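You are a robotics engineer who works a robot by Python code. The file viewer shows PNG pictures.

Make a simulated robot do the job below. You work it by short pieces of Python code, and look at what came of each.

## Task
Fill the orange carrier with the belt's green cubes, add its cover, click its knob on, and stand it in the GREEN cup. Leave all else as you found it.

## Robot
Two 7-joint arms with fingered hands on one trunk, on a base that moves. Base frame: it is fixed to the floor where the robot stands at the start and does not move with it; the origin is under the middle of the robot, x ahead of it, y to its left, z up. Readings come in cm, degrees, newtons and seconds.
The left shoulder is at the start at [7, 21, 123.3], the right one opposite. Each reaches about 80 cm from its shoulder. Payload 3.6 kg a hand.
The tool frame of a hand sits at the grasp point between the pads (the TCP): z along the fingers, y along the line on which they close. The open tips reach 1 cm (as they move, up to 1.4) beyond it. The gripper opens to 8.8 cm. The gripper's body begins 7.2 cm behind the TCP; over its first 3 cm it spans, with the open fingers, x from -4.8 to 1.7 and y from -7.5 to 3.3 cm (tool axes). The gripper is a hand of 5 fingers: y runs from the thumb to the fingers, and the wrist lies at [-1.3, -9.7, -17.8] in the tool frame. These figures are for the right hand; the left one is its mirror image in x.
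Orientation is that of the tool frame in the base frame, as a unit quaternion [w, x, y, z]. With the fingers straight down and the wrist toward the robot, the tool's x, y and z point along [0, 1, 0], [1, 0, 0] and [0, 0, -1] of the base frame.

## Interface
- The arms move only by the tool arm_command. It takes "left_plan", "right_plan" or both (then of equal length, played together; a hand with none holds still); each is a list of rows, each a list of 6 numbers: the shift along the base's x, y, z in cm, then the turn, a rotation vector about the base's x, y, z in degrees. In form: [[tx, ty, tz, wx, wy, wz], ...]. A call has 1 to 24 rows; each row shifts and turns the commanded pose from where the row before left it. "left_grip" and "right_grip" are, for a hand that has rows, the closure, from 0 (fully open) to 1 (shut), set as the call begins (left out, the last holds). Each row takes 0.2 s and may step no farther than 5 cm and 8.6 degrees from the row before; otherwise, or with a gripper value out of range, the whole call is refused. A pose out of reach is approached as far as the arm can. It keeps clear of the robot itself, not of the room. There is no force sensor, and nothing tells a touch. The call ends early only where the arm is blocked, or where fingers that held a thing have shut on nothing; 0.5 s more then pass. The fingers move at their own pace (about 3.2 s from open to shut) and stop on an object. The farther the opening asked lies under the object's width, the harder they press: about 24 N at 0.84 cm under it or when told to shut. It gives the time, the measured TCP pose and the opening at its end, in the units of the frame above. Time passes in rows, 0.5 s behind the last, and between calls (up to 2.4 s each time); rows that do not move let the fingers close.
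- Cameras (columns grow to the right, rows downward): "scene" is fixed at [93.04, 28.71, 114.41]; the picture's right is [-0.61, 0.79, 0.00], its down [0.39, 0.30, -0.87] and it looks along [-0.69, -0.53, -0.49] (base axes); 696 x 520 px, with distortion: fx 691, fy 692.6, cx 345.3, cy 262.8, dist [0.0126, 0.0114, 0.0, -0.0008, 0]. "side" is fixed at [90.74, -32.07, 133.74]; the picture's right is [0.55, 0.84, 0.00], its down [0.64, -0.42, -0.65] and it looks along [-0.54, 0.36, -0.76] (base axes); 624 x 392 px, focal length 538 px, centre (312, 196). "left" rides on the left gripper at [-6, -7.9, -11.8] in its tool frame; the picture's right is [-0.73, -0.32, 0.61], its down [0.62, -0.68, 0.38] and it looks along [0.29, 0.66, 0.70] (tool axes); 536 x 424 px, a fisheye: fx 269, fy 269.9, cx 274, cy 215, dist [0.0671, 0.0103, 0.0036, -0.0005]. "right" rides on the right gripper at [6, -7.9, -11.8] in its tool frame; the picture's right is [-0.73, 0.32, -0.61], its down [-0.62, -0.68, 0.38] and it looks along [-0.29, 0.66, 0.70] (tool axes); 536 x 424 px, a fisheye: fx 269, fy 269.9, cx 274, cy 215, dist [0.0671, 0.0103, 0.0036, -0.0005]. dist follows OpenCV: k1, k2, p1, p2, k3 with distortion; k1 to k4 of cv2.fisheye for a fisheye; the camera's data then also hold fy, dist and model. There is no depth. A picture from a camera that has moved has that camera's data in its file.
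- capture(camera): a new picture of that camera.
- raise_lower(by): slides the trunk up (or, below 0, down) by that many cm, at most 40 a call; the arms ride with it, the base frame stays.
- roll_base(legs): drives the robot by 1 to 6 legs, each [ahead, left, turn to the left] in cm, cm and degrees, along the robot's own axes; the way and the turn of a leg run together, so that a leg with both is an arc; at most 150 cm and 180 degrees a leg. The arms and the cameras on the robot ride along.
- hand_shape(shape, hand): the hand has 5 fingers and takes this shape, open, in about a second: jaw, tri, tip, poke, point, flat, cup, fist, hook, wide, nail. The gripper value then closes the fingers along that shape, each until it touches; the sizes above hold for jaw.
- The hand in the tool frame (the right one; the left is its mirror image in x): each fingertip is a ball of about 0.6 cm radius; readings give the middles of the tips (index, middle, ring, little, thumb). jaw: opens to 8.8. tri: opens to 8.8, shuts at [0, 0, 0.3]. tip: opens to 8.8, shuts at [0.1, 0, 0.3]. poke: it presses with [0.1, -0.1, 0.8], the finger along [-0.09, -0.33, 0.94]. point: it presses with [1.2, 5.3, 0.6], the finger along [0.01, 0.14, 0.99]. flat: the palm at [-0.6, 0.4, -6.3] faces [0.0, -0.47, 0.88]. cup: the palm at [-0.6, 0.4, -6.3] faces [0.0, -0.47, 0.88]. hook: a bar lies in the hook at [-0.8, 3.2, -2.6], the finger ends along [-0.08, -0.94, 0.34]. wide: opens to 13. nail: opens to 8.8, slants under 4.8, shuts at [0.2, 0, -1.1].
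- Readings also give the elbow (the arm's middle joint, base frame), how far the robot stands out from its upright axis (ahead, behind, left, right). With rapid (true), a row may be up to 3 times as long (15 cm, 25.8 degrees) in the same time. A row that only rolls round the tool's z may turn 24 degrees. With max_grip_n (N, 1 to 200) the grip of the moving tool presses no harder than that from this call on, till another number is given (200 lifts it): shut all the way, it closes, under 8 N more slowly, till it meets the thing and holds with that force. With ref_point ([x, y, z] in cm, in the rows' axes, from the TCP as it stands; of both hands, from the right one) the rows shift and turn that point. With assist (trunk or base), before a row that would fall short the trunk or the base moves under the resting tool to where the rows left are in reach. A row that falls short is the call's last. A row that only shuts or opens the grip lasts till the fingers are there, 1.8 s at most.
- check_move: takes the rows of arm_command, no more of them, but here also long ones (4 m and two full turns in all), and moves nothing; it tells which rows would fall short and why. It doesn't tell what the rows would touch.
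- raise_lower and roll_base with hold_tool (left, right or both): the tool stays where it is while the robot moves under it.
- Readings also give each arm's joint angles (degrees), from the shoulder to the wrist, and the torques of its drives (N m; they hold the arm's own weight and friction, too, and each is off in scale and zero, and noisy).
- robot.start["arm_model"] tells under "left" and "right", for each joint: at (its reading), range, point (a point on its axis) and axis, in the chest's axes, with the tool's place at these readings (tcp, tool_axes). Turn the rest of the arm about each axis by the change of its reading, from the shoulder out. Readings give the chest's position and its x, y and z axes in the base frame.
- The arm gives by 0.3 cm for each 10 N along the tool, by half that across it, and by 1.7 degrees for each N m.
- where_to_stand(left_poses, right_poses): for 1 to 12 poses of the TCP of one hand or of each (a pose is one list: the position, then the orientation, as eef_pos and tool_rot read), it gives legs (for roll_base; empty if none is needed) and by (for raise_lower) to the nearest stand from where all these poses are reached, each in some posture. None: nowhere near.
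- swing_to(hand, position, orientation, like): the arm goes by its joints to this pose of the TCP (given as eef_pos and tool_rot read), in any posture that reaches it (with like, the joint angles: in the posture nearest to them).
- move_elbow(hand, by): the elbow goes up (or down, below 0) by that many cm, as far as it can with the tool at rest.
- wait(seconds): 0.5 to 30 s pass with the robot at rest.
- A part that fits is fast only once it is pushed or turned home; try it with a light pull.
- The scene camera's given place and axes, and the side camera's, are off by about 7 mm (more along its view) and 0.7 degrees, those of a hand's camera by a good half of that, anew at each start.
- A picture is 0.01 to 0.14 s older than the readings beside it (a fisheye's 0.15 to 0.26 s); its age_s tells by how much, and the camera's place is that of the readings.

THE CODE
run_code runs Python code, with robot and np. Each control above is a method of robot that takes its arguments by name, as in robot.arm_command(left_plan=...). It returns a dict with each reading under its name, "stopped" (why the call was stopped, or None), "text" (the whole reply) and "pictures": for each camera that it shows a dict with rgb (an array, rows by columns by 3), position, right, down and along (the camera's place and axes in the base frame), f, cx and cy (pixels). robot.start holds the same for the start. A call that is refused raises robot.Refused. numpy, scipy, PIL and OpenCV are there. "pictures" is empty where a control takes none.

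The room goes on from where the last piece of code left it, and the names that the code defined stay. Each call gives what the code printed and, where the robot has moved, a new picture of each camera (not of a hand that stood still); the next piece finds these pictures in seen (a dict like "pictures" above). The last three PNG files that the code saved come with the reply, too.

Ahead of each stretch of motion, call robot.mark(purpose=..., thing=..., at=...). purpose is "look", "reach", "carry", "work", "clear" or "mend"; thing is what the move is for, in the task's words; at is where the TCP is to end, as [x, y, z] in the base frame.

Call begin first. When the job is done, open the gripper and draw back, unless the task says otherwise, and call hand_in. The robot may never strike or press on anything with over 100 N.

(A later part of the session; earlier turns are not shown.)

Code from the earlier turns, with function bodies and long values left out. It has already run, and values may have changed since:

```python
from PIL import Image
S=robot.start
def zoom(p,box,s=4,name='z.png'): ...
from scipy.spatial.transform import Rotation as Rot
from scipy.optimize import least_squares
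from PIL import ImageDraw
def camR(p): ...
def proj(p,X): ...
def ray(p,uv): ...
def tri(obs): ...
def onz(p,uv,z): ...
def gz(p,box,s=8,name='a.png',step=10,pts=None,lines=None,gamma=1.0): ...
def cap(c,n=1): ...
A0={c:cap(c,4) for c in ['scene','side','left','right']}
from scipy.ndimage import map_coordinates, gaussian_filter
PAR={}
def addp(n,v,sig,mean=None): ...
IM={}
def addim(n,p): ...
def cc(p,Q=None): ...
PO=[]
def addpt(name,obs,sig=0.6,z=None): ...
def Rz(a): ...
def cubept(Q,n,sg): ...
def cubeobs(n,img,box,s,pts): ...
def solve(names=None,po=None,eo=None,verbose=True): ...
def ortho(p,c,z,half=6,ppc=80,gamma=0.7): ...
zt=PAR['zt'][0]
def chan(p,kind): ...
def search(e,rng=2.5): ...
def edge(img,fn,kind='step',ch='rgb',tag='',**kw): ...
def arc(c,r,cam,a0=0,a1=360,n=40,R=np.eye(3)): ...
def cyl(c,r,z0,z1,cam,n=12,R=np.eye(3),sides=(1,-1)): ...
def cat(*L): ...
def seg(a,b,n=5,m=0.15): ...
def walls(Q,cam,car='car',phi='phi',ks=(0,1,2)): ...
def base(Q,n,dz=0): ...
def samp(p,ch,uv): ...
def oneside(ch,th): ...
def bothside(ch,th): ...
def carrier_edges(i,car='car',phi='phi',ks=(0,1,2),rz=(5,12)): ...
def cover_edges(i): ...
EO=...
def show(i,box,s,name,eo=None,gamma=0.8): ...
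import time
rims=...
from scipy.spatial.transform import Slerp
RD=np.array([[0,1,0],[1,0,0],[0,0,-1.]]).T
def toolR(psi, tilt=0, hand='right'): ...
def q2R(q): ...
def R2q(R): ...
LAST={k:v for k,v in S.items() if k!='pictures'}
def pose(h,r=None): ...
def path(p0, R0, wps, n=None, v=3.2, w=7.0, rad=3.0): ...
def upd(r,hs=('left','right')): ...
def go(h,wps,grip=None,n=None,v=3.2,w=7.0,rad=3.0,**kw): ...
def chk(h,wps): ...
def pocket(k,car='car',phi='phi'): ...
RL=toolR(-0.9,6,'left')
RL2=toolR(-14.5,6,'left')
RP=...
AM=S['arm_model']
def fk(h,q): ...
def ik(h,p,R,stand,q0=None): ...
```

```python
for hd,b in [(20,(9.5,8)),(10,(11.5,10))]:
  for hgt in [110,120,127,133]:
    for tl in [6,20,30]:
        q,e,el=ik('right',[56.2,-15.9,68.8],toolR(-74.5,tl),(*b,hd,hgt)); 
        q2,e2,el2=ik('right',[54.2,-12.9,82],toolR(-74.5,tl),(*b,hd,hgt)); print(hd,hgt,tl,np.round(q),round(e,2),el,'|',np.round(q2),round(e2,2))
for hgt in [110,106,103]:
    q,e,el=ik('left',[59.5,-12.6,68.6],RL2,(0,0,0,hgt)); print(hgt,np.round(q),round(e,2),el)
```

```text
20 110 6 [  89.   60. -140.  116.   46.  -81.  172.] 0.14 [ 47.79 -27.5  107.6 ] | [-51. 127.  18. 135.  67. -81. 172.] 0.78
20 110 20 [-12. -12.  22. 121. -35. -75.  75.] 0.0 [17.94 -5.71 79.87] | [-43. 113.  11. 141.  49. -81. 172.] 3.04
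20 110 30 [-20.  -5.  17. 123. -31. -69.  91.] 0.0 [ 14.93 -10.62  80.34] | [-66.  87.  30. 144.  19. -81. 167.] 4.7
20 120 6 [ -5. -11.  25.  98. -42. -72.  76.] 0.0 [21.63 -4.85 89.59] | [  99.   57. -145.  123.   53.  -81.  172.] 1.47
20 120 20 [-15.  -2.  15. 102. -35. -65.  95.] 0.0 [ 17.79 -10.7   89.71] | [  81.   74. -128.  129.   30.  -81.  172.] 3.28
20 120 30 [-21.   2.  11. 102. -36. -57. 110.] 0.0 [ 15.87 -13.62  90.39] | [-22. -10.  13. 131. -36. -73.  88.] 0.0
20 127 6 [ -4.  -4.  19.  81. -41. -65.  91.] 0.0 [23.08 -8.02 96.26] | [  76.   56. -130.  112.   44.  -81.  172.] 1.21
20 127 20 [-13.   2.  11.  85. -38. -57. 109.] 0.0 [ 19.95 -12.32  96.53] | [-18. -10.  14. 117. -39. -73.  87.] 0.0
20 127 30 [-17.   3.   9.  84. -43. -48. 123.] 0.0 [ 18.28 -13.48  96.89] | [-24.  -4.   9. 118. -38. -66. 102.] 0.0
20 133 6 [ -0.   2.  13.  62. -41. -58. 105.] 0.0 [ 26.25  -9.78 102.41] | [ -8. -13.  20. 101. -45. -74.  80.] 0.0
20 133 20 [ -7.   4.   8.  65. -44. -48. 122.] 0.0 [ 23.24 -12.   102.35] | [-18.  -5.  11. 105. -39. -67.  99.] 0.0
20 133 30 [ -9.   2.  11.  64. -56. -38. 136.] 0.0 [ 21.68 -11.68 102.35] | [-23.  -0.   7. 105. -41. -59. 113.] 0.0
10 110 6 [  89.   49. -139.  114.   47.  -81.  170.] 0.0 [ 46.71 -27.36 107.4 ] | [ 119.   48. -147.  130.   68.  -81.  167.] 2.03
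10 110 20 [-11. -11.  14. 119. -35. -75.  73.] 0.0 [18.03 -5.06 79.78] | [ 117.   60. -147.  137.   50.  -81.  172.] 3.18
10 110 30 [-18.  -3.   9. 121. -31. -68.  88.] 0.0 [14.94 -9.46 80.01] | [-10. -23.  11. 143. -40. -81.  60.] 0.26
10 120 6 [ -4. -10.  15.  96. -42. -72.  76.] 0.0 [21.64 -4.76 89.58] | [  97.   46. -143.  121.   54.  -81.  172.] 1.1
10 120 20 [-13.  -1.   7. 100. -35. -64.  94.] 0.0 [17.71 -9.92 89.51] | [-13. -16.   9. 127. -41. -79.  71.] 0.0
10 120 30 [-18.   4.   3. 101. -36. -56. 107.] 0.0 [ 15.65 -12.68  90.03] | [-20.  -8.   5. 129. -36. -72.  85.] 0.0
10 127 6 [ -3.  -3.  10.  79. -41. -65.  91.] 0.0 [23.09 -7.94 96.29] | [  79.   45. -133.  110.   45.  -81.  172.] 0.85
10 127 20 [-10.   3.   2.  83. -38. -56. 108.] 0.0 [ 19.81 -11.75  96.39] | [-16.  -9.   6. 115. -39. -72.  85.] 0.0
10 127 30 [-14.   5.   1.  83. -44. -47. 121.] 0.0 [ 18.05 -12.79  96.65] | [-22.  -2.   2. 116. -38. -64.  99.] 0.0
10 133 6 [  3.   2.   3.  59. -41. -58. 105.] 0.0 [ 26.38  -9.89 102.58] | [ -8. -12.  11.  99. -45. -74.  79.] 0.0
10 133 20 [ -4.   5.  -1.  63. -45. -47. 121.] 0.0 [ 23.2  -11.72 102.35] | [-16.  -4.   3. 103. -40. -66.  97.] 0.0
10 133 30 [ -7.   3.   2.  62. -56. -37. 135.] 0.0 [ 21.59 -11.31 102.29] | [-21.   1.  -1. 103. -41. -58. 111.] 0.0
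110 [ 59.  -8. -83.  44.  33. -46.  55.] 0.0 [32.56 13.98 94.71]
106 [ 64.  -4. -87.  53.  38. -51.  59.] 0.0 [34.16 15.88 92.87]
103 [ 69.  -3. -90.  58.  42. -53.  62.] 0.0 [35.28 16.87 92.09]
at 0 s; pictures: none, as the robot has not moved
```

```python
robot.mark(purpose='reach',thing='first green cube',at=[49.6,23.7,77.6])
r=upd(robot.hand_shape(shape='tri',hand='left'),('left',)); print(LAST['left_fingertips'])
r=go('left',[([49.57,23.74,81.5],RL)],grip=0.45,n=9)
print(r['text'])
for c in ['scene','side','left']: addim(c+'1',cap(c,2))
```

```text
t 0.9 stopped None
left [45.96 11.25 84.23] yaw 0.0 z [-0.001, 0.001, -1.0] open 8.61 q [10.9, 23.2, -36.5, 115.3, 1.3, -81.0, 42.2] elbow [14.78, 31.29, 95.07]
[[-0.69, 4.91, 0.15], [0.73, 5.04, 0.32], [2.17, -0.56, -4.25], [3.1, -0.81, -4.73], [-0.01, -5.0, 0.17]]
t 3.8 stopped None
left [49.46 23.84 81.53] yaw -0.6 z [-0.001, -0.105, -0.995] open 4.83 q [7.6, 38.1, -23.5, 104.9, 24.6, -59.5, 32.1] elbow [12.96, 38.77, 98.88]
t: 3.8
left_eef_pos: [49.46, 23.84, 81.53]
left_tool_rot: [0.037, 0.71, 0.702, -0.037]
left_opening: 4.83
left_shape: tri
left_fingertips: [[-0.77, 3.0, 0.52], [0.71, 2.97, 0.28], [2.09, -0.55, -4.56], [3.06, -0.71, -5.27], [-0.01, -3.09, 0.29]]
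left_joint angles: [7.6, 38.1, -23.5, 104.9, 24.6, -59.5, 32.1]
left_joint torques: [7.42, 5.39, 4.49, 4.72, -0.17, 0.37, 0.05]
left_elbow: [12.96, 38.77, 98.88]
right_eef_pos: [43.49, -36.66, 85.97]
right_tool_rot: [-0.001, 0.707, 0.707, 0.0]
right_opening: 8.77
right_shape: jaw
right_fingertips: [[0.43, 4.97, 0.23], [-0.95, 5.08, 0.26], [-2.31, 5.01, 0.02], [-3.6, 4.78, -1.64], [0.0, -4.98, 0.15]]
right_joint angles: [-5.4, 73.7, -22.0, 115.1, 35.7, -44.0, 46.2]
right_joint torques: [4.7, 8.66, 4.46, 2.45, -0.22, 0.44, 0.01]
right_elbow: [8.99, -50.2, 113.25]
left joints allow a turn about the tool's z of: [150.0, -30.0]
trunk travel left (down, up): [-76.8, 17.2]
robot x, y, heading: [0.05, 0.15, 0.1]
stands out: [55.2, 26.7, 46.7, 57.5]
chest position: [0.2, -0.04, 123.22]
chest axes: [[1.0, 0.0, -0.0017], [0.0, 1.0, 0.0005], [0.0017, -0.0005, 1.0]]
at 4 s; pictures: scene, left, side
```

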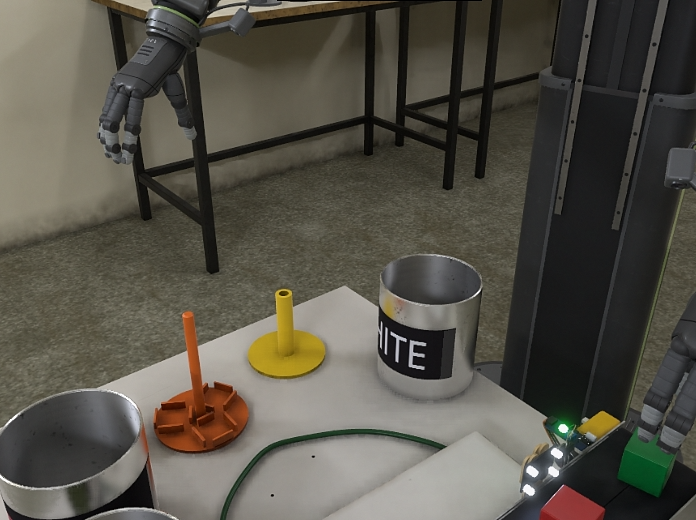

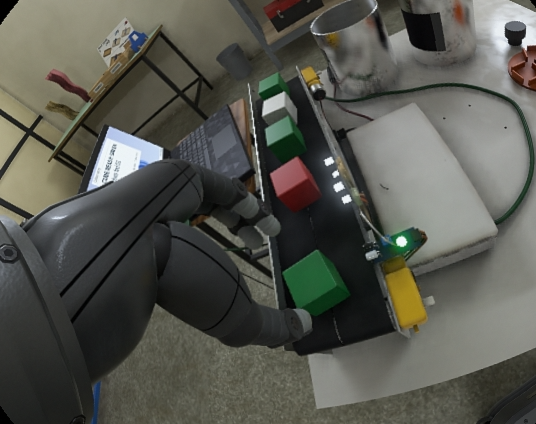

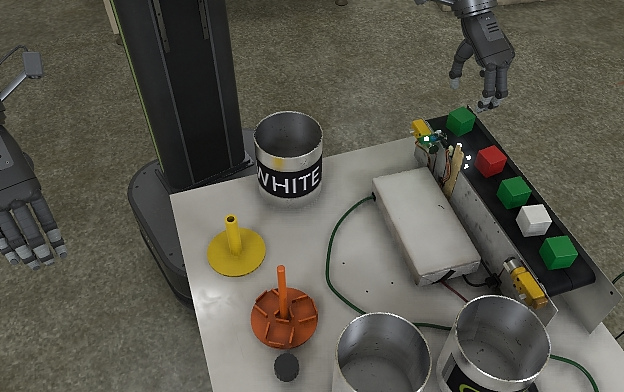

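```python
import itertools
CE=[]
for ax in range(3):
    o=[k for k in range(3) if k!=ax]
    for s1,s2 in itertools.product((-1,1),(-1,1)):
        a=np.zeros(3);a[o[0]]=s1;a[o[1]]=s2;b=a.copy();a[ax]=-1;b[ax]=1
        CE.append((a,b,np.eye(3)[o[0]]*s1,np.eye(3)[o[1]]*s2))
def cube_edges(i,posefn,n=6,rng=2.5,ch='grn',th=.25,tag='cube',extra=None):
    c,R=posefn(PAR); v=R.T@(cc(i)['position']-c); s=PAR['s'][0]/2; sil=[];inn=[]
    for a,b,n1,n2 in CE:
        f1=(v@n1-s)/np.linalg.norm(v); f2=(v@n2-s)/np.linalg.norm(v)
        if (f1>0)!=(f2>0): sil.append(seg(a,b,n))
        elif f1>.12 and f2>.12: inn.append(seg(a,b,n))
    out=[]
    for L,mk,w in[(sil,oneside(ch,th),.6),(inn,bothside(ch,th),.25)]:
        if not L: continue
        X,T=cat(*L)
        def fn(Q,cam,X=X,T=T):
            c,R=posefn(Q); return c+X@R.T*Q['s'][0]/2,T@R.T
        m=mk if extra is None else (lambda p,m,n,mk=mk:mk(p,m,n)&extra(p,m,n))
        out.append(edge(i,fn,tag=tag,mask=m,w=w,rng=rng,thr=2))
    return out
def beltpose(n): return lambda Q:(np.r_[Q[n][:2],Q['zb'][0]+Q['s'][0]/2],Rz(Q[n][2]))
def blob(i,X,r=4,dark=True):
    u,v=proj(cc(i),X)[0]; a=chan(IM[i],'lum' if dark else 'r'); x,y=int(u),int(v)
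    for _ in range(2):
        w=a[y-r:y+r+1,x-r:x+r+1]; w=(np.median(w)-w) if dark else (w-w.min()); w=np.clip(w-.4*w.max(),0,None)
        Y,Xx=np.mgrid[y-r:y+r+1,x-r:x+r+1]; m=np.array([(w*Xx).sum(),(w*Y).sum()])/w.sum()+.5; x,y=int(m[0]),int(m[1])
    return m,m-[u,v]
def dots(i,ks=('d1','d2','d3')):
    for k in ks:
        m,d=blob(i,np.r_[PAR[k][:2],PAR['zt']]); print(i,k,m,d); addpt(k,{i:m},.25,z='zt')
PO[:]=[o for o in PO if o[4] not in('d1','d2','d3')]
for i in ['side0','left0','right0','left1']: dots(i)
dots('scene0',('d1','d2'))
m,d=blob('left1',PAR['led'],8,False); print(m,d); addpt('led',{'left1':m})
addpt('tc3',{'left0':(252.3,403),'left1':(317,408.5)},1,z='zt')
for n in ['G1','G2','G3']: EO+=cube_edges('side0',beltpose(n),4,tag=n)+cube_edges('left1',beltpose(n),tag=n,rng=3)
EO+=cube_edges('scene0',beltpose('G1'),tag='G1')+cube_edges('left0',beltpose('G3'),4,tag='G3')
for i in ['left1','side0','scene0']: EO+=cube_edges(i,beltpose('R'),4,ch='org',th=.5,tag='R')
for it in range(2):
    solve(verbose=it==1); [search(e,1.5) for e in EO]
show('left1',(240,60,380,350),4,'a.png'); gz(IM['left1'],(70,90,270,260),5,'b.png')
```

```text
side0 d1 [343.69 263.5 ] [0.11 0.14]
side0 d2 [367.   291.51] [-0.28  0.15]
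side0 d3 [392.39 282.99] [0.18 0.03]
left0 d1 [424.38 166.07] [ 0.13 -0.1 ]
left0 d2 [395.87 142.02] [0.09 0.11]
left0 d3 [370.61 156.62] [-0.16  0.05]
right0 d1 [39.89 75.5 ] [0.13 0.17]
right0 d2 [71.05 60.5 ] [0.4  0.23]
right0 d3 [60.18 45.1 ] [0.31 0.12]
left1 d1 [505.56 127.67] [ 0.71 -0.48]
left1 d2 [469.82 105.54] [ 0.72 -0.54]
left1 d3 [444.11 118.48] [ 0.08 -0.23]
scene0 d1 [313.34 456.73] [-0.    0.16]
scene0 d2 [272.36 495.36] [-0.4  -0.04]
[401.51 241.6 ] [ 1.66 -0.9 ]
cost 71.96165847382879 1189
c_scene [0.01 0.02 0.85 0.18 0.41 0.24] +- [0.21 0.19 0.29 0.09 0.13 0.09]
c_side [ 0.03 -0.51  0.05 -0.13  0.27 -0.21] +- [0.22 0.21 0.31 0.1  0.13 0.11]
c_left [-0.1   0.15  0.47  0.22  0.25 -0.27] +- [0.18 0.18 0.18 0.13 0.1  0.13]
c_right [ 0.29  0.05 -0.02 -0.1  -0.2  -0.23] +- [0.18 0.18 0.18 0.13 0.12 0.14]
i_left0 [-0.01 -0.   -0.01  0.01  0.03 -0.02] +- [0.04 0.04 0.04 0.07 0.07 0.07]
i_right0 [ 0.01  0.   -0.   -0.01 -0.02 -0.02] +- [0.04 0.04 0.04 0.08 0.08 0.08]
zt [65.99] +- [0.2]
zb [75.09] +- [0.18]
s [2.95] +- [0.01]
d1 [55.9  -3.05 65.78] +- [ 0.18  0.16 20.  ]
d2 [61.67 -3.   65.78] +- [ 0.18  0.16 20.  ]
d3 [62.57  0.94 66.05] +- [ 0.18  0.16 20.  ]
tc1 [ 80.01 -32.48  66.12] +- [ 0.29  0.24 20.  ]
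tc2 [ 29.21 -19.38  65.75] +- [ 0.23  0.2  20.  ]
led [49.   17.15 75.7 ] +- [0.18 0.19 0.18]
bx1 [49.64 18.19 69.22] +- [0.22 0.26 0.33]
bx2 [67.64 12.61 69.24] +- [0.24 0.23 0.28]
bx3 [65.    3.5  69.18] +- [0.24 0.22 0.28]
G1 [49.56 23.63 -0.99] +- [0.18 0.2  0.39]
R [58.49 21.2  -7.42] +- [0.19 0.19 0.47]
G2 [ 64.7   19.49 -15.24] +- [0.19 0.19 0.67]
W [ 69.65  18.   -24.71] +- [0.2  0.19 0.85]
G3 [ 74.99  16.65 -23.33] +- [0.21 0.19 0.65]
car [ 58.77 -15.19] +- [0.18 0.16]
rodh [12.69] +- [0.07]
cov [ 45.39 -15.56] +- [0.17 0.16]
tubh [8.22] +- [0.04]
knb [ 65.72 -18.99] +- [0.22 0.19]
knh [2.67] +- [0.13]
phi [75.5] +- [0.27]
pk [2.7  1.72 1.28] +- [0.02 0.01 0.02]
rodr [0.48] +- [0.01]
tubr [0.88] +- [0.02]
cardisc [4.64 0.4 ] +- [0.02 0.04]
covdisc [4.41 0.36] +- [0.03 0.05]
holer [0.52] +- [0.02]
cupG [78.   3.  77.   5.2] +- [10. 10. 10. 10.]
cupR [73.  -9.  77.   5.2] +- [10. 10. 10. 10.]
cupW [38.  -2.  77.   5.2] +- [10. 10. 10. 10.]
i_left1 [ 0.01  0.01  0.01  0.01 -0.01 -0.01] +- [0.04 0.04 0.04 0.07 0.07 0.07]
tc3 [42.52 31.99 66.15] +- [ 0.21  0.25 20.  ]
at 4 s; pictures: a.png, b.png
```

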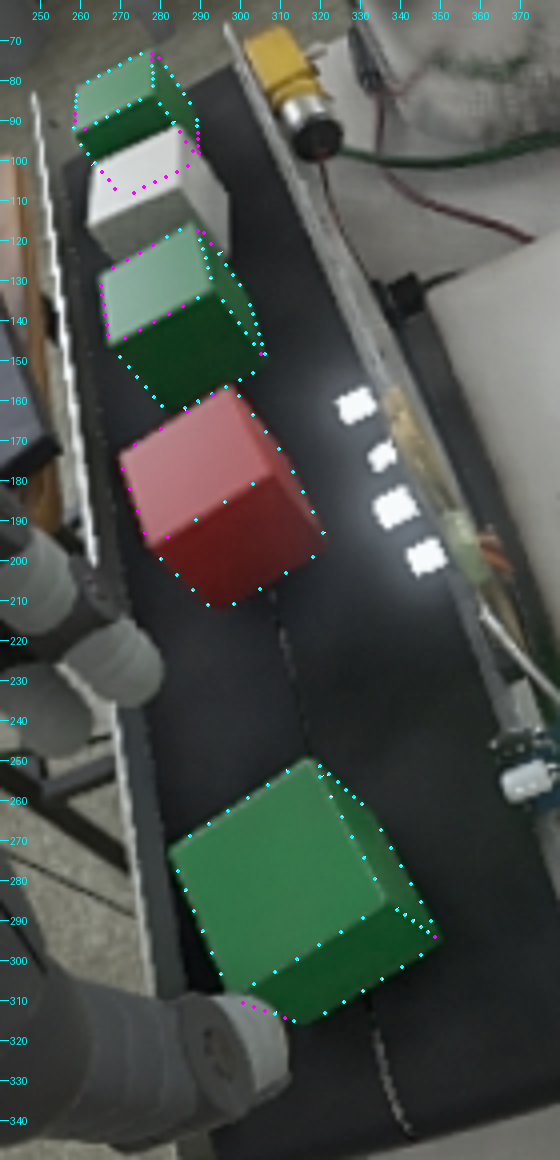

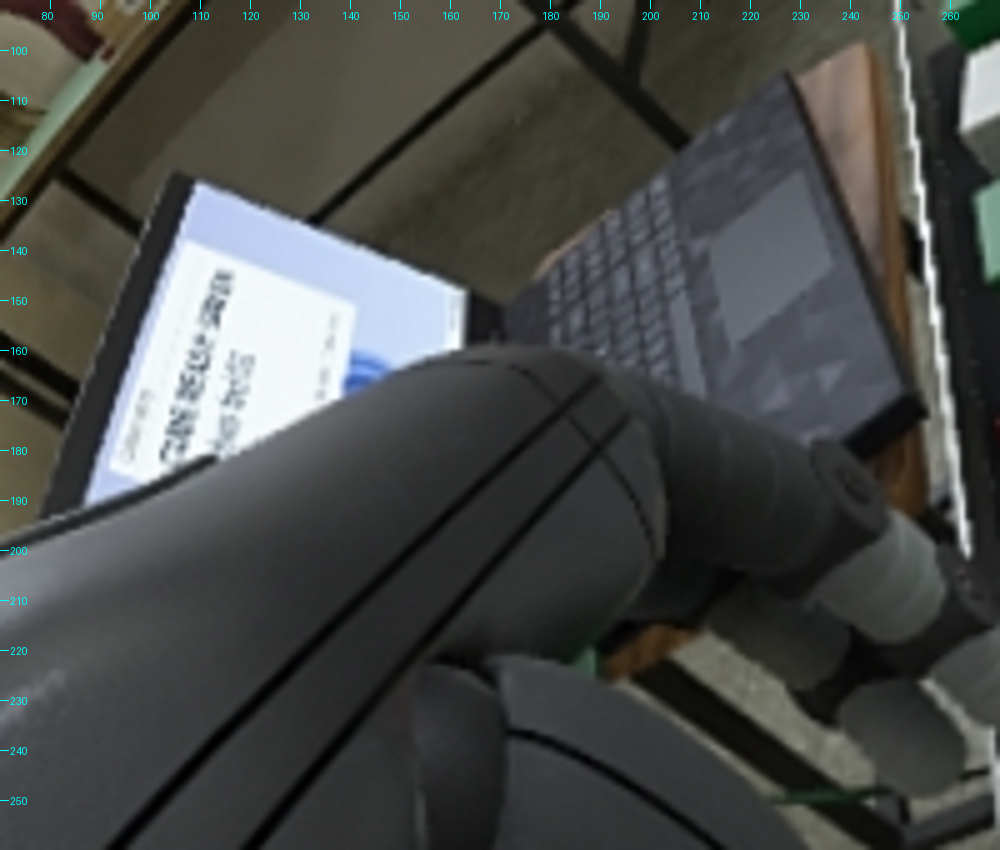

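```python
CUPS={'G':np.array([79.58,1.34,77.62,5.19]),'R':np.array([73.96,-11.28,77.55,5.17]),'W':np.array([38.32,-1.53,77.77,5.21])}
for n in ['cupG','cupR','cupW']: PAR.pop(n)
for c in ['scene','side','left','right']: IM[c+'0']['st']={k:v for k,v in S.items() if k!='pictures'}
for c in ['scene','side','left']: IM[c+'1']['st']=dict(LAST)
def tips(h,st):
    p,R=pose(h,st); return p+np.array(st[h+'_fingertips'])@R.T
def ballring(c,r,cam,a0=0,a1=360,n=30,dirn=np.array([0,0,-1.])):
    v=(cam-c)/np.linalg.norm(cam-c); a=dirn-(dirn@v)*v; a/=np.linalg.norm(a); b=np.cross(v,a); t=np.radians(np.linspace(a0,a1,n))[:,None]
    return c+r*(a*np.cos(t)+b*np.sin(t)),-a*np.sin(t)+b*np.cos(t)
def tipview(i,h,k,half=16,s=9):
    C=cc(i); c=tips(h,IM[i]['st'])[k]; u,v=proj(C,c)[0].astype(int)
    return np.array(gz(C,(u-half,v-half,u+half,v+half),s,None,0,pts=ballring(c,.6,C['position'],n=16)[0],gamma=.6))
L=[('left1','left',0),('left1','left',1),('left1','left',4),('left0','left',0),('left0','left',4),('right0','right',0),('right0','right',4),('scene0','right',4),('scene0','right',0),('scene0','left',0),('scene0','left',3),('side0','left',4),('side1','left',4),('side1','left',0),('scene1','left',0),('side0','right',0)]
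v=[tipview(*a) for a in L]; Image.fromarray(np.vstack([np.hstack(v[i:i+4]) for i in range(0,16,4)])).save('a.png')
```

```text
at 4 s; pictures: a.png
```

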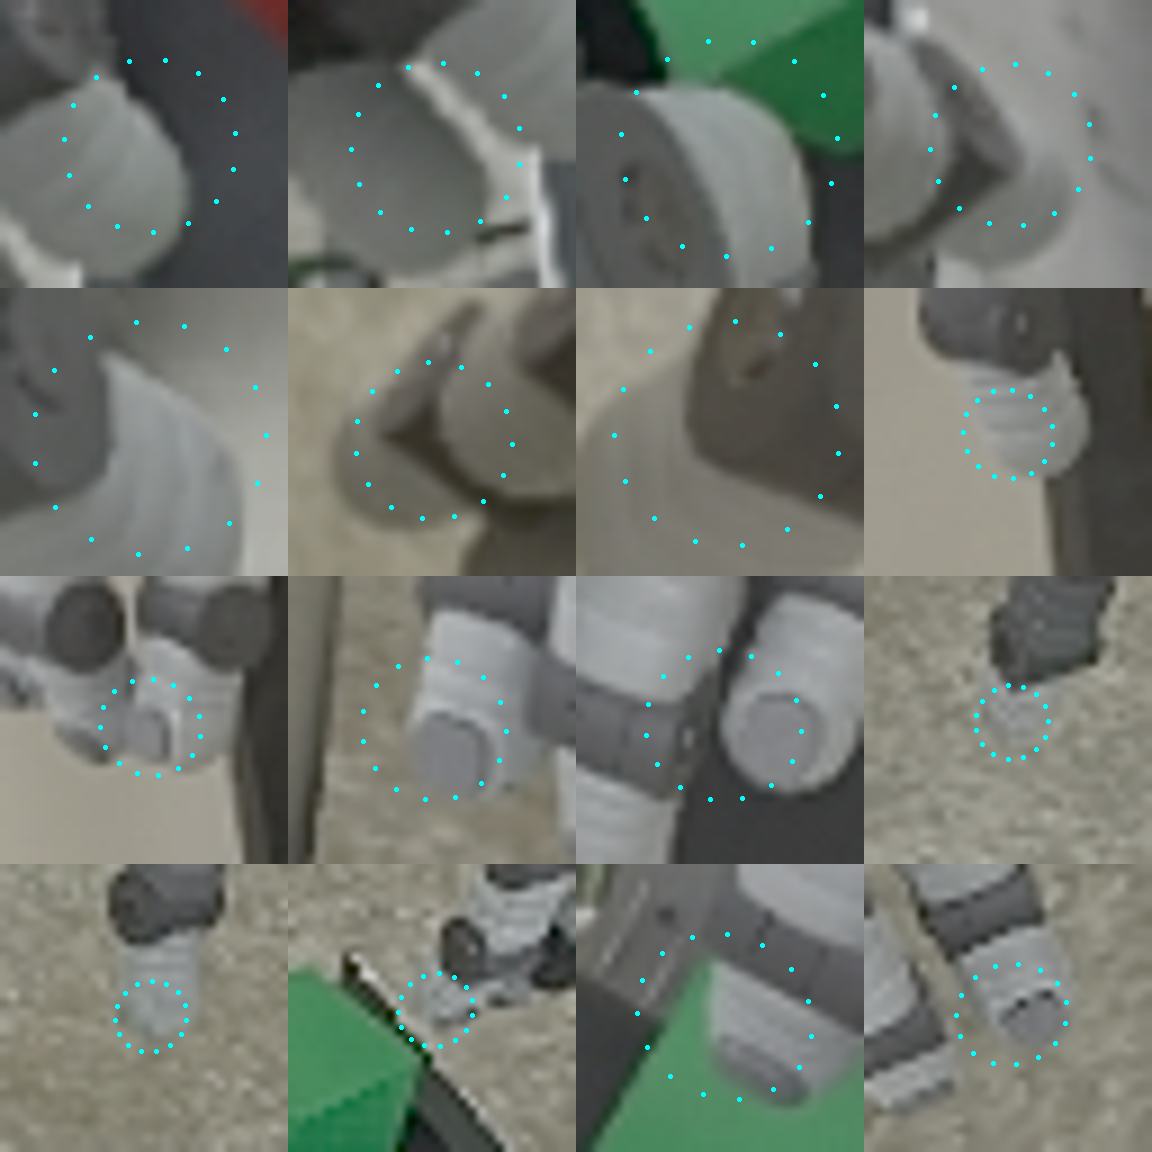

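```python
obs=[(112,195),(120,195),(133,190),(133,193),None,(120,167),None,(180,144),(180,146),(182,162),(209,154),(154,136),(158,139),(159,134),(207,166),(158,136)]
new=[]
for (i,h,k),o in zip(L,obs):
    if o is None: continue
    c=tips(h,IM[i]['st'])[k]; uv=proj(cc(i),c)[0].astype(int)-16+np.array(o)/9
    new.append((i,lambda Q,c=c:c,uv,1.0,'tip'))
PO+=new
VB=['c_scene','c_side','c_left','c_right','zt','zb','s','G1','G2','G3','car','phi','pk','cov','knb']
solve(verbose=VB)
for o in new: print(o[0],proj(cc(o[0]),o[1](PAR))[0]-o[2])
v=[tipview(*a) for a in L]; Image.fromarray(np.vstack([np.hstack(v[i:i+4]) for i in range(0,16,4)])).save('a.png')
```

```text
cost 81.09530409654097 1207
c_scene [-0.22  0.01  1.02  0.21  0.32  0.2 ] +- [0.11 0.09 0.08 0.08 0.09 0.07]
c_side [ 0.   -0.37  0.03 -0.17  0.22 -0.27] +- [0.16 0.13 0.1  0.1  0.11 0.07]
c_left [ 0.06 -0.18  0.52  0.2   0.22 -0.33] +- [0.05 0.06 0.06 0.12 0.09 0.09]
c_right [ 0.5  -0.04  0.22 -0.06 -0.2  -0.28] +- [0.07 0.07 0.09 0.12 0.12 0.11]
zt [66.09] +- [0.05]
zb [75.16] +- [0.04]
s [2.94] +- [0.01]
G1 [49.73 23.29 -0.9 ] +- [0.04 0.03 0.37]
G2 [ 64.82  19.18 -15.18] +- [0.05 0.04 0.66]
G3 [ 75.08  16.36 -23.25] +- [0.05 0.05 0.64]
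car [ 58.97 -15.4 ] +- [0.05 0.04]
cov [ 45.63 -15.79] +- [0.05 0.04]
knb [ 65.9  -19.18] +- [0.12 0.1 ]
phi [75.59] +- [0.25]
pk [2.69 1.71 1.27] +- [0.02 0.01 0.02]
left1 [ 1.3  -0.26]
left1 [ 0.2  -0.08]
left1 [-1.62  1.9 ]
left0 [-0.61 -0.42]
right0 [-0.08 -0.32]
scene0 [-1.11  0.26]
scene0 [-0.35  0.58]
scene0 [ 0.64 -0.32]
scene0 [-1.8   0.25]
side0 [ 0.17 -0.08]
side1 [0.03 0.39]
side1 [-0.43  0.22]
scene1 [-0.72 -0.13]
side0 [-0.2  -0.35]
at 4 s; pictures: a.png
```

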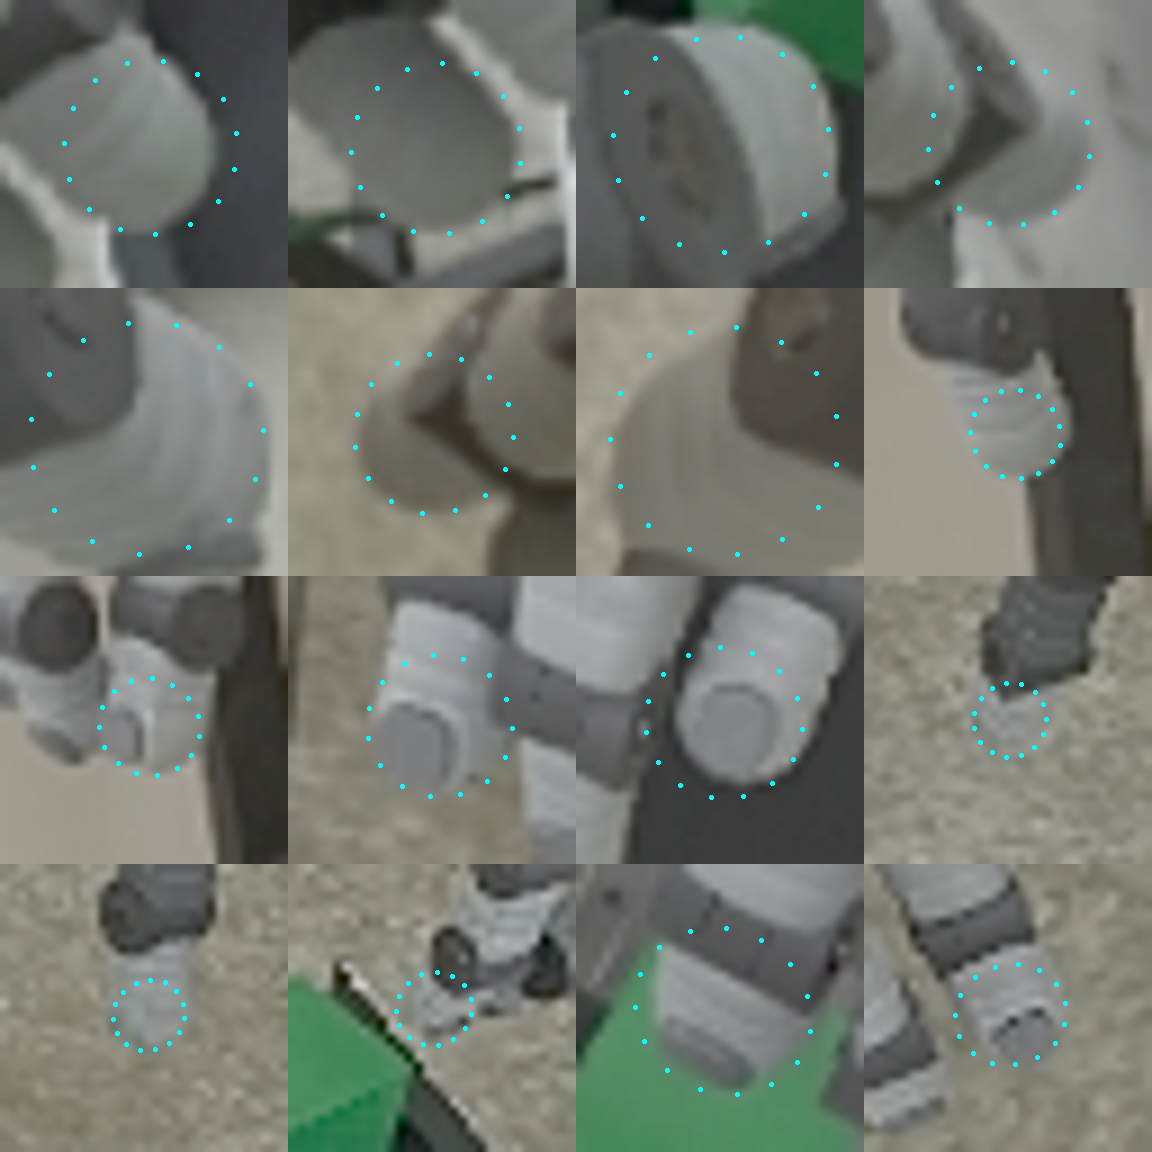

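```python
for k in CUPS: CUPS[k][:3]+=[.15,-.27,.2]
NS=[1]
def snap(cams,n=2):
    NS[0]+=1
    for c in cams: addim(c+str(NS[0]),cap(c,n))['st']=dict(LAST)
    return [c+str(NS[0]) for c in cams]
def grip(h,g,N=None,rows=1):
    a={h+'_plan':[[0]*6]*rows,h+'_grip':g}
    if N: a['max_grip_n']=N
    r=upd(robot.arm_command(**a),(h,)); print(LAST[h+'_fingertips']); return r
robot.mark(purpose='reach',thing='first green cube',at=[49.73,23.32,77.45])
go('left',[([49.73,23.32,77.45],RL)],n=4)
grip('left',1.0,10)
print(snap(['left','side','scene']))
```

```text
t 5.0 stopped None
left [49.73 23.2  77.56] yaw -1.3 z [-0.004, -0.104, -0.995] open 4.83 q [7.4, 35.0, -25.6, 98.0, 22.3, -53.5, 30.4] elbow [12.69, 37.84, 98.0]
t 6.9 stopped None
left [49.76 23.23 77.51] yaw -1.1 z [-0.004, -0.102, -0.995] open 2.46 q [7.4, 35.0, -25.6, 97.8, 22.3, -53.4, 30.4] elbow [12.69, 37.84, 98.0]
[[-0.78, 1.68, 0.4], [0.72, 1.76, 0.25], [2.15, -0.55, -4.94], [2.92, -0.72, -5.56], [0.06, -2.1, 0.19]]
['left2', 'side2', 'scene2']
at 7 s; pictures: scene, left, side
```

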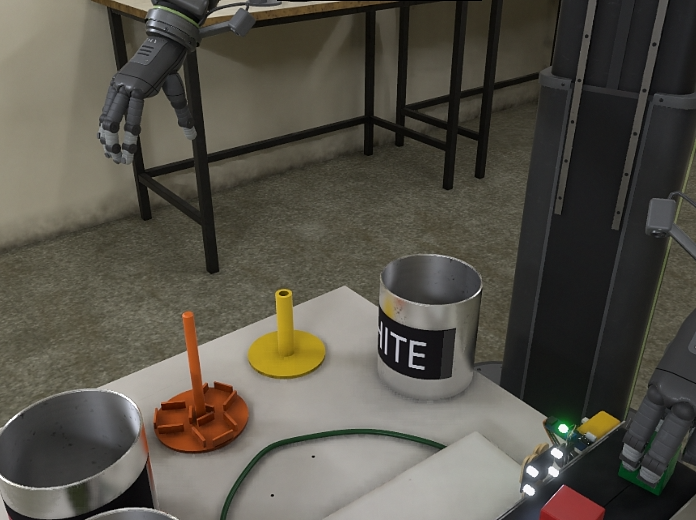

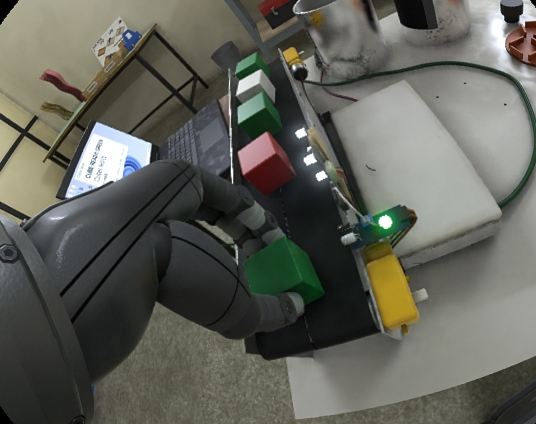

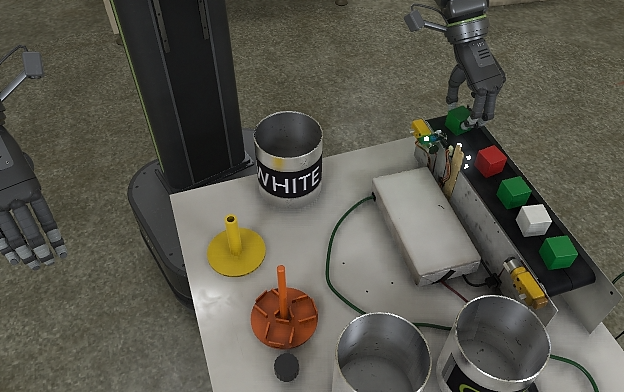

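```python
def freepose(n): return lambda Q:(Q[n][:3],Rot.from_rotvec(np.radians(np.r_[Q[n][3:5],0])).as_matrix()@Rz(Q[n][5]))
def fitcube(ims,x0,n='hc',rng=4,sig=[.5,.5,.5,6,6,6],extra=None):
    addp(n,x0,sig)
    for g in (rng,2.5,1.5):
        E=[]
        for i in ims: E+=cube_edges(i,freepose(n),8 if IM[i]['cam']!='side' else 5,rng=g if IM[i]['cam']!='side' else min(g,2.5),extra=extra)
        solve([n],[],E,verbose=g==1.5)
    return E
def mosaic(ims,E,X,name='a.png',size=2.9,px=520):
    o=[]
    for i in ims:
        C=cc(i); u,v=proj(C,X)[0].astype(int); hh=int(size*C['f']/np.linalg.norm(C['position']-X)*1.15)
        o.append(np.array(show(i,(u-hh,v-hh,u+hh,v+hh),px/(2*hh),None,E).resize((px,px))))
    Image.fromarray(np.hstack(o)).save(name)
ims=['left2','side2','scene2']
E=fitcube(ims,[49.6,23.29,76.63,0,0,-1]); mosaic(ims,E,PAR['hc'][:3])
gz(IM['left2'],(55,110,165,205),8,None,0).rotate(-68,Image.BICUBIC).save('b.png')
```

```text
cost 6.088489317742782 91
hc [49.51 23.23 76.69  0.21 -0.34 -3.77] +- [0.01 0.01 0.02 0.63 0.93 0.59]
at 7 s; pictures: a.png, b.png
```

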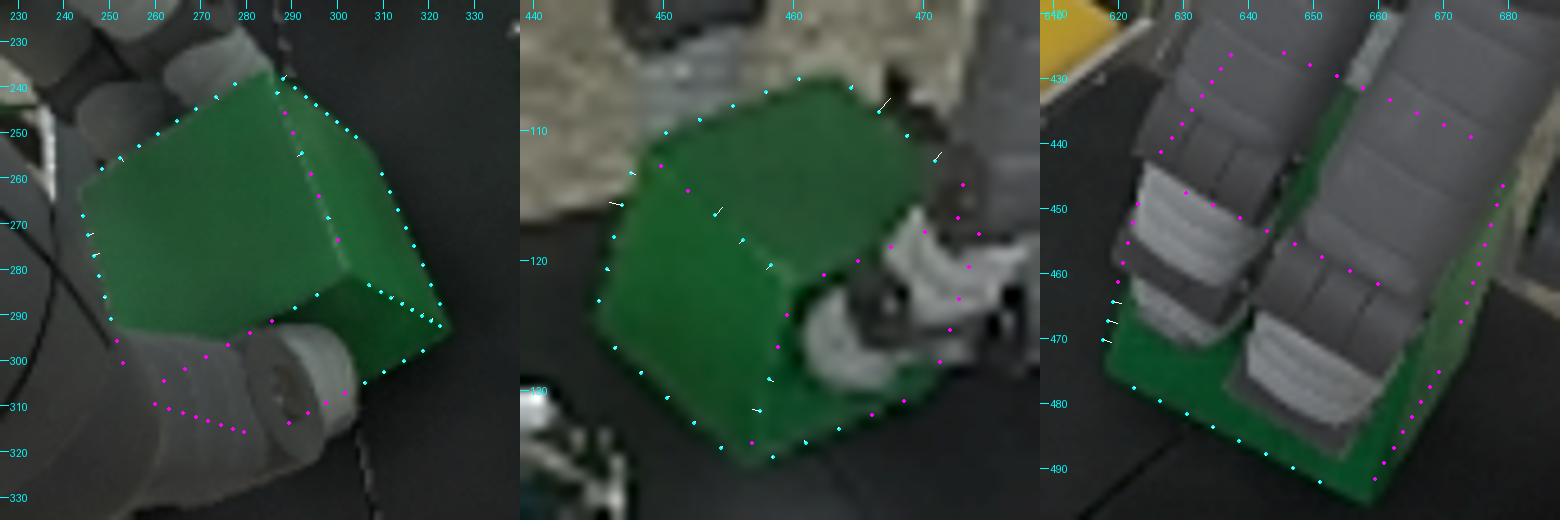

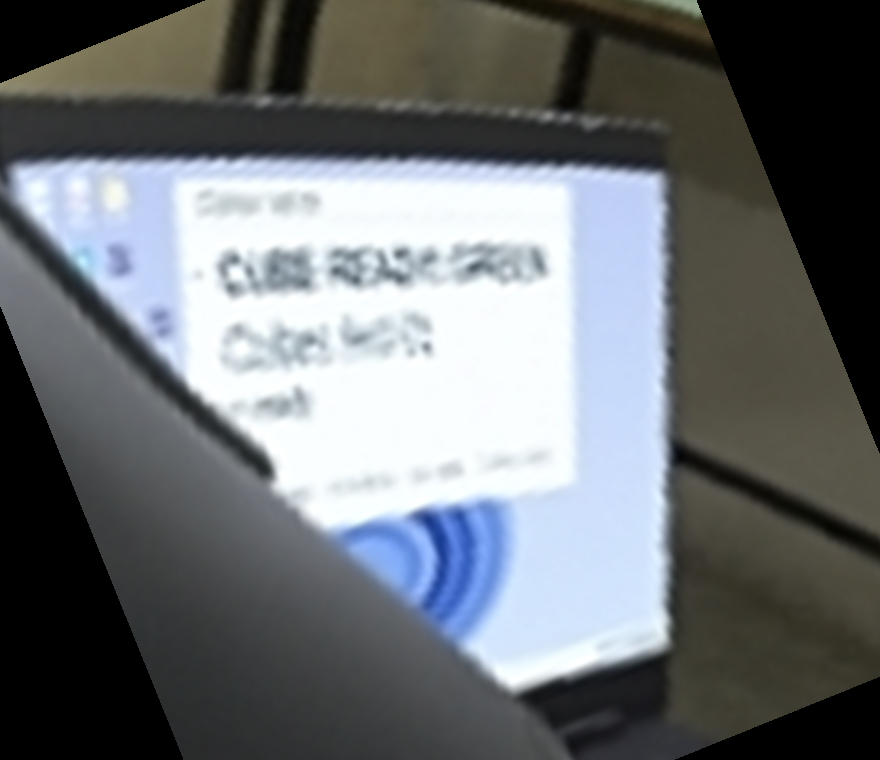

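```python
def inhand(h,n='hc'):
    p,R=pose(h); c,Rc=freepose(n)(PAR); return R.T@(c-p),R.T@Rc
def toolfor(ih,c,Rc):
    R=Rc@ih[1].T; return np.array(c)-R@ih[0],R
IH=inhand('left'); print(IH)
pc,a=pocket(0); out=np.array([np.cos(np.radians(a)),np.sin(np.radians(a)),0])
zseat=PAR['zt'][0]+0.38+1.49
pT,RT=toolfor(IH,np.r_[pc,zseat],Rz(a-90)); print(pT)
p,R=pose('left')
wps=[(p+[0,0,6.5],None),(pT+1.2*out+[0,0,17],RT)]
chk('left',wps)
```

```text
(array([ 0.08, -0.25,  0.81]), array([[-0.05,  0.99, -0.11],
       [ 1.  ,  0.05, -0.01],
       [-0.  , -0.11, -0.99]]))
[ 59.88 -12.85  68.78]
every row is in reach
left fingertips at the last pose, as now bent (base frame): [[61.6, -12.7, 85.4], [61.9, -11.3, 85.3], [60.1, -8.9, 90.4], [60.2, -7.9, 90.8], [58.0, -11.2, 85.5]]
at 7 s; pictures: scene, side
```

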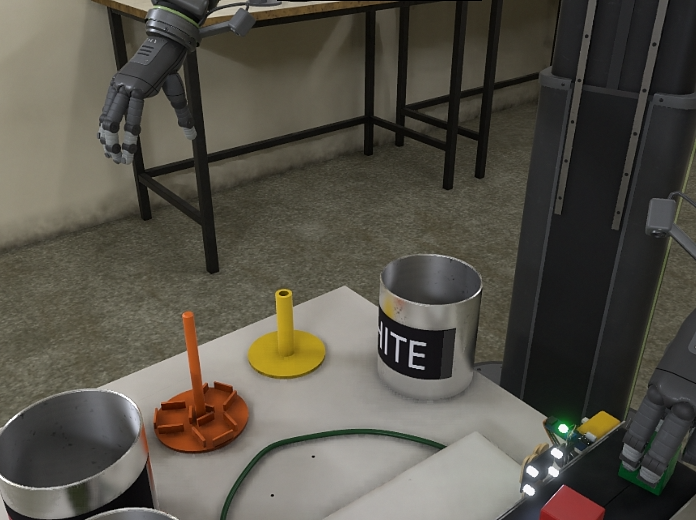

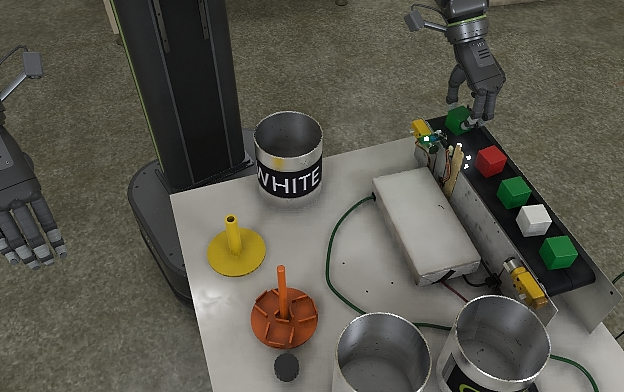

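```python
robot.mark(purpose='carry',thing='first green cube',at=[float(x) for x in pT])
r=go('left',wps,v=3.0); print(LAST['chest position'],LAST['left_fingertips'])
ims=snap(['left','side','scene'])
def cubeguess(h,IH):
    p,R=pose(h); c=p+R@IH[0]; Rc=R@IH[1]; yaw=np.degrees(np.arctan2(Rc[1,0],Rc[0,0])); rv=np.degrees(Rot.from_matrix(Rc@Rz(-yaw)).as_rotvec())
    return np.r_[c,rv[:2],yaw]
g=cubeguess('left',IH); print(g); E=fitcube(ims,g); mosaic(ims,E,PAR['hc'][:3])
```

```text
t 11.3 stopped None
left [ 60.07 -11.59  85.69] yaw -11.8 z [-0.028, -0.105, -0.994] open 2.49 q [51.5, -5.8, -62.0, 55.8, 19.8, -59.0, 47.9] elbow [31.74, 15.5, 105.21]
[0.27, -0.18, 123.24] [[-0.77, 1.75, 0.39], [0.72, 1.76, 0.25], [2.13, -0.39, -5.53], [3.09, -0.51, -5.88], [-0.13, -2.07, 0.18]]
[ 59.82 -11.54  84.88  -0.19  -0.07 -14.43]
cost 9.663524249427367 116
hc [ 59.93 -11.43  84.83   1.74   0.18 -13.11] +- [0.01 0.01 0.02 0.54 0.84 0.6 ]
at 11 s; pictures: scene, left, side, a.png
```

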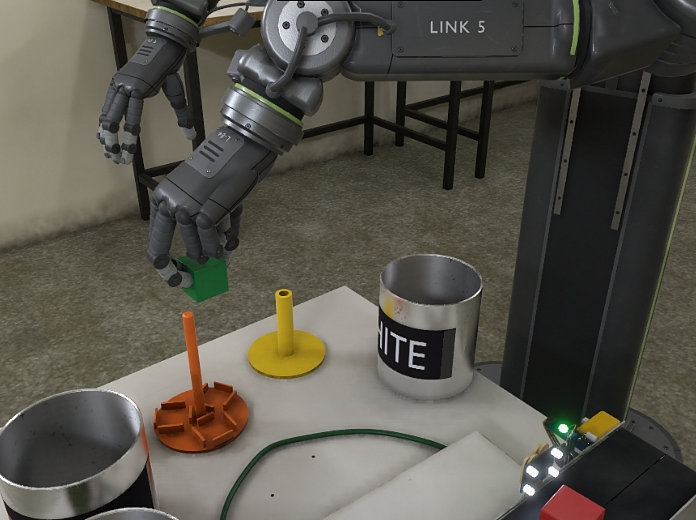

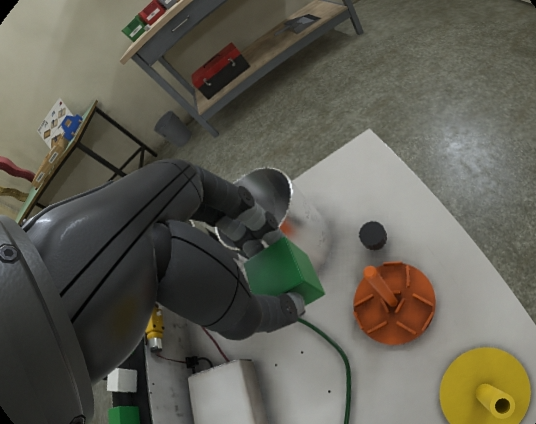

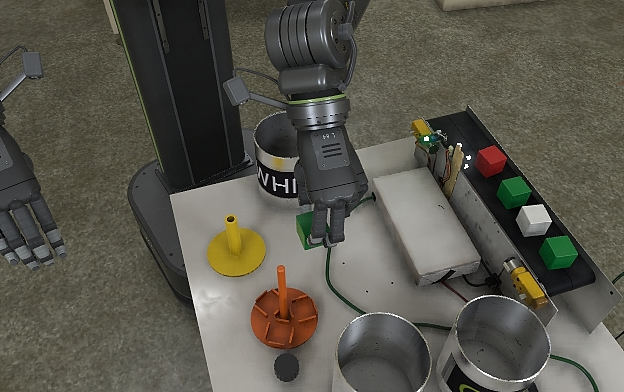

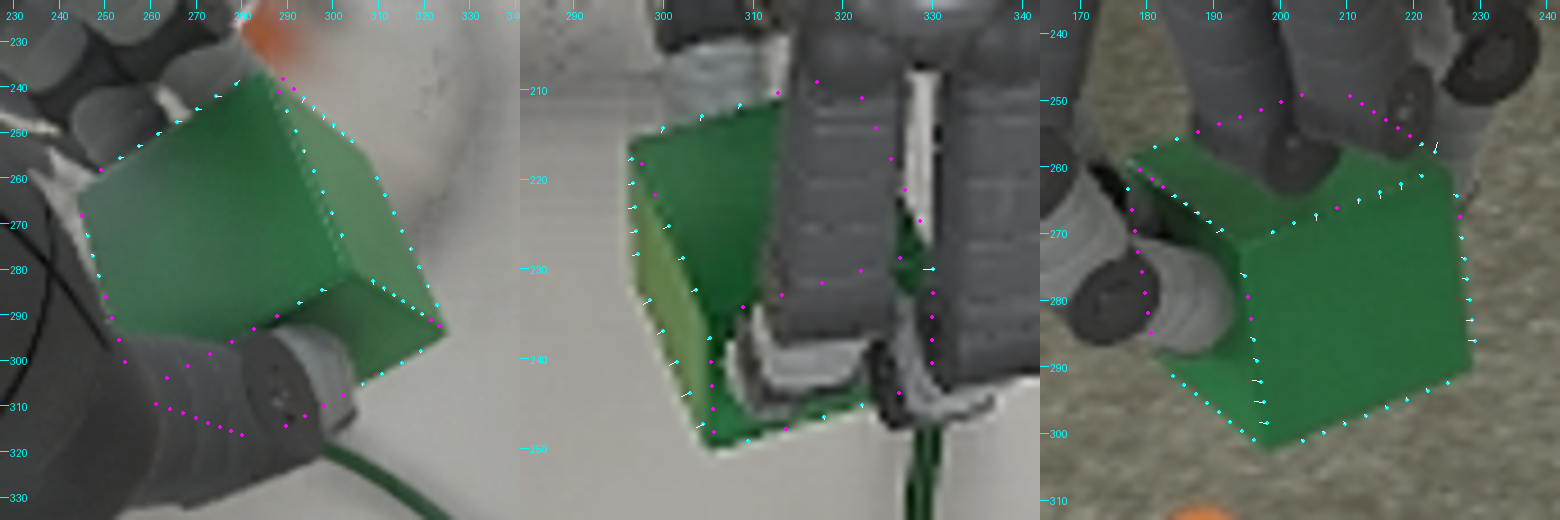

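```python
dots('left3'); EO+=carrier_edges('left3')+cover_edges('left3')
addpt('tc1',{'left3':(370.5,128.5)},1,z='zt')
EO+=fitcube(ims,PAR['hc'],n='hc3'); PAR.pop('hc')
for it in range(2):
    solve(verbose=(VB+['hc3','i_left3','holer','rodr','cardisc']) if it else False); [search(e,1.5) for e in EO]
show('left3',(340,210,536,424),5,'a.png')
IH=inhand('left','hc3'); print(IH)
r=upd(robot.raise_lower(by=-14.5))
ims=snap(['left','side','scene'])
```

```text
left3 d1 [329.27 391.62] [-1.13  0.44]
left3 d2 [302.05 352.45] [-1.22  0.3 ]
left3 d3 [275.93 365.07] [-0.96  0.31]
cost 11.572496562828583 119
hc3 [ 59.93 -11.42  84.82   1.65  -0.2  -13.19] +- [0.01 0.01 0.02 0.55 0.8  0.6 ]
cost 90.65600795125422 1455
c_scene [-0.17  0.05  1.08  0.23  0.28  0.17] +- [0.09 0.08 0.07 0.07 0.08 0.06]
c_side [ 0.05 -0.41  0.08 -0.2   0.19 -0.29] +- [0.12 0.11 0.09 0.08 0.09 0.06]
c_left [ 0.09 -0.2   0.53  0.17  0.21 -0.38] +- [0.04 0.04 0.05 0.08 0.08 0.07]
c_right [ 0.5  -0.05  0.24 -0.03 -0.23 -0.28] +- [0.07 0.07 0.08 0.12 0.12 0.11]
zt [66.12] +- [0.04]
zb [75.18] +- [0.04]
s [2.94] +- [0.01]
G1 [49.72 23.27 -0.91] +- [0.04 0.03 0.38]
G2 [ 64.8   19.19 -15.16] +- [0.05 0.04 0.66]
G3 [ 75.05  16.38 -23.21] +- [0.05 0.04 0.64]
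car [ 58.97 -15.38] +- [0.04 0.04]
cov [ 45.65 -15.77] +- [0.04 0.04]
knb [ 65.9  -19.15] +- [0.11 0.1 ]
phi [75.65] +- [0.21]
pk [2.69 1.71 1.26] +- [0.01 0.01 0.02]
rodr [0.48] +- [0.01]
cardisc [4.63 0.38] +- [0.01 0.04]
holer [0.53] +- [0.01]
i_left3 [ 0.03 -0.02 -0.    0.01  0.04 -0.04] +- [0.03 0.03 0.03 0.06 0.06 0.06]
hc3 [ 59.92 -11.48  84.8    0.92   0.36 -13.05] +- [0.04 0.04 0.04 0.59 0.74 0.55]
(array([ 0.18, -0.17,  0.88]), array([[-0.02,  0.99, -0.12],
       [ 1.  ,  0.02,  0.  ],
       [ 0.01, -0.12, -0.99]]))
t 13.8 stopped None
left [ 60.17 -11.53  71.14] yaw -11.8 z [-0.028, -0.108, -0.994] open 2.49 q [51.5, -5.7, -61.9, 55.9, 19.8, -59.1, 47.8] elbow [31.44, 15.46, 91.13]
right [ 43.34 -36.86  71.43] yaw 0.0 z [-0.001, 0.001, -1.0] open 8.77 q [-5.5, 74.0, -22.0, 115.4, 35.4, -44.0, 46.7] elbow [8.86, -50.26, 98.88]
at 14 s; pictures: scene, right, left, side, a.png
```

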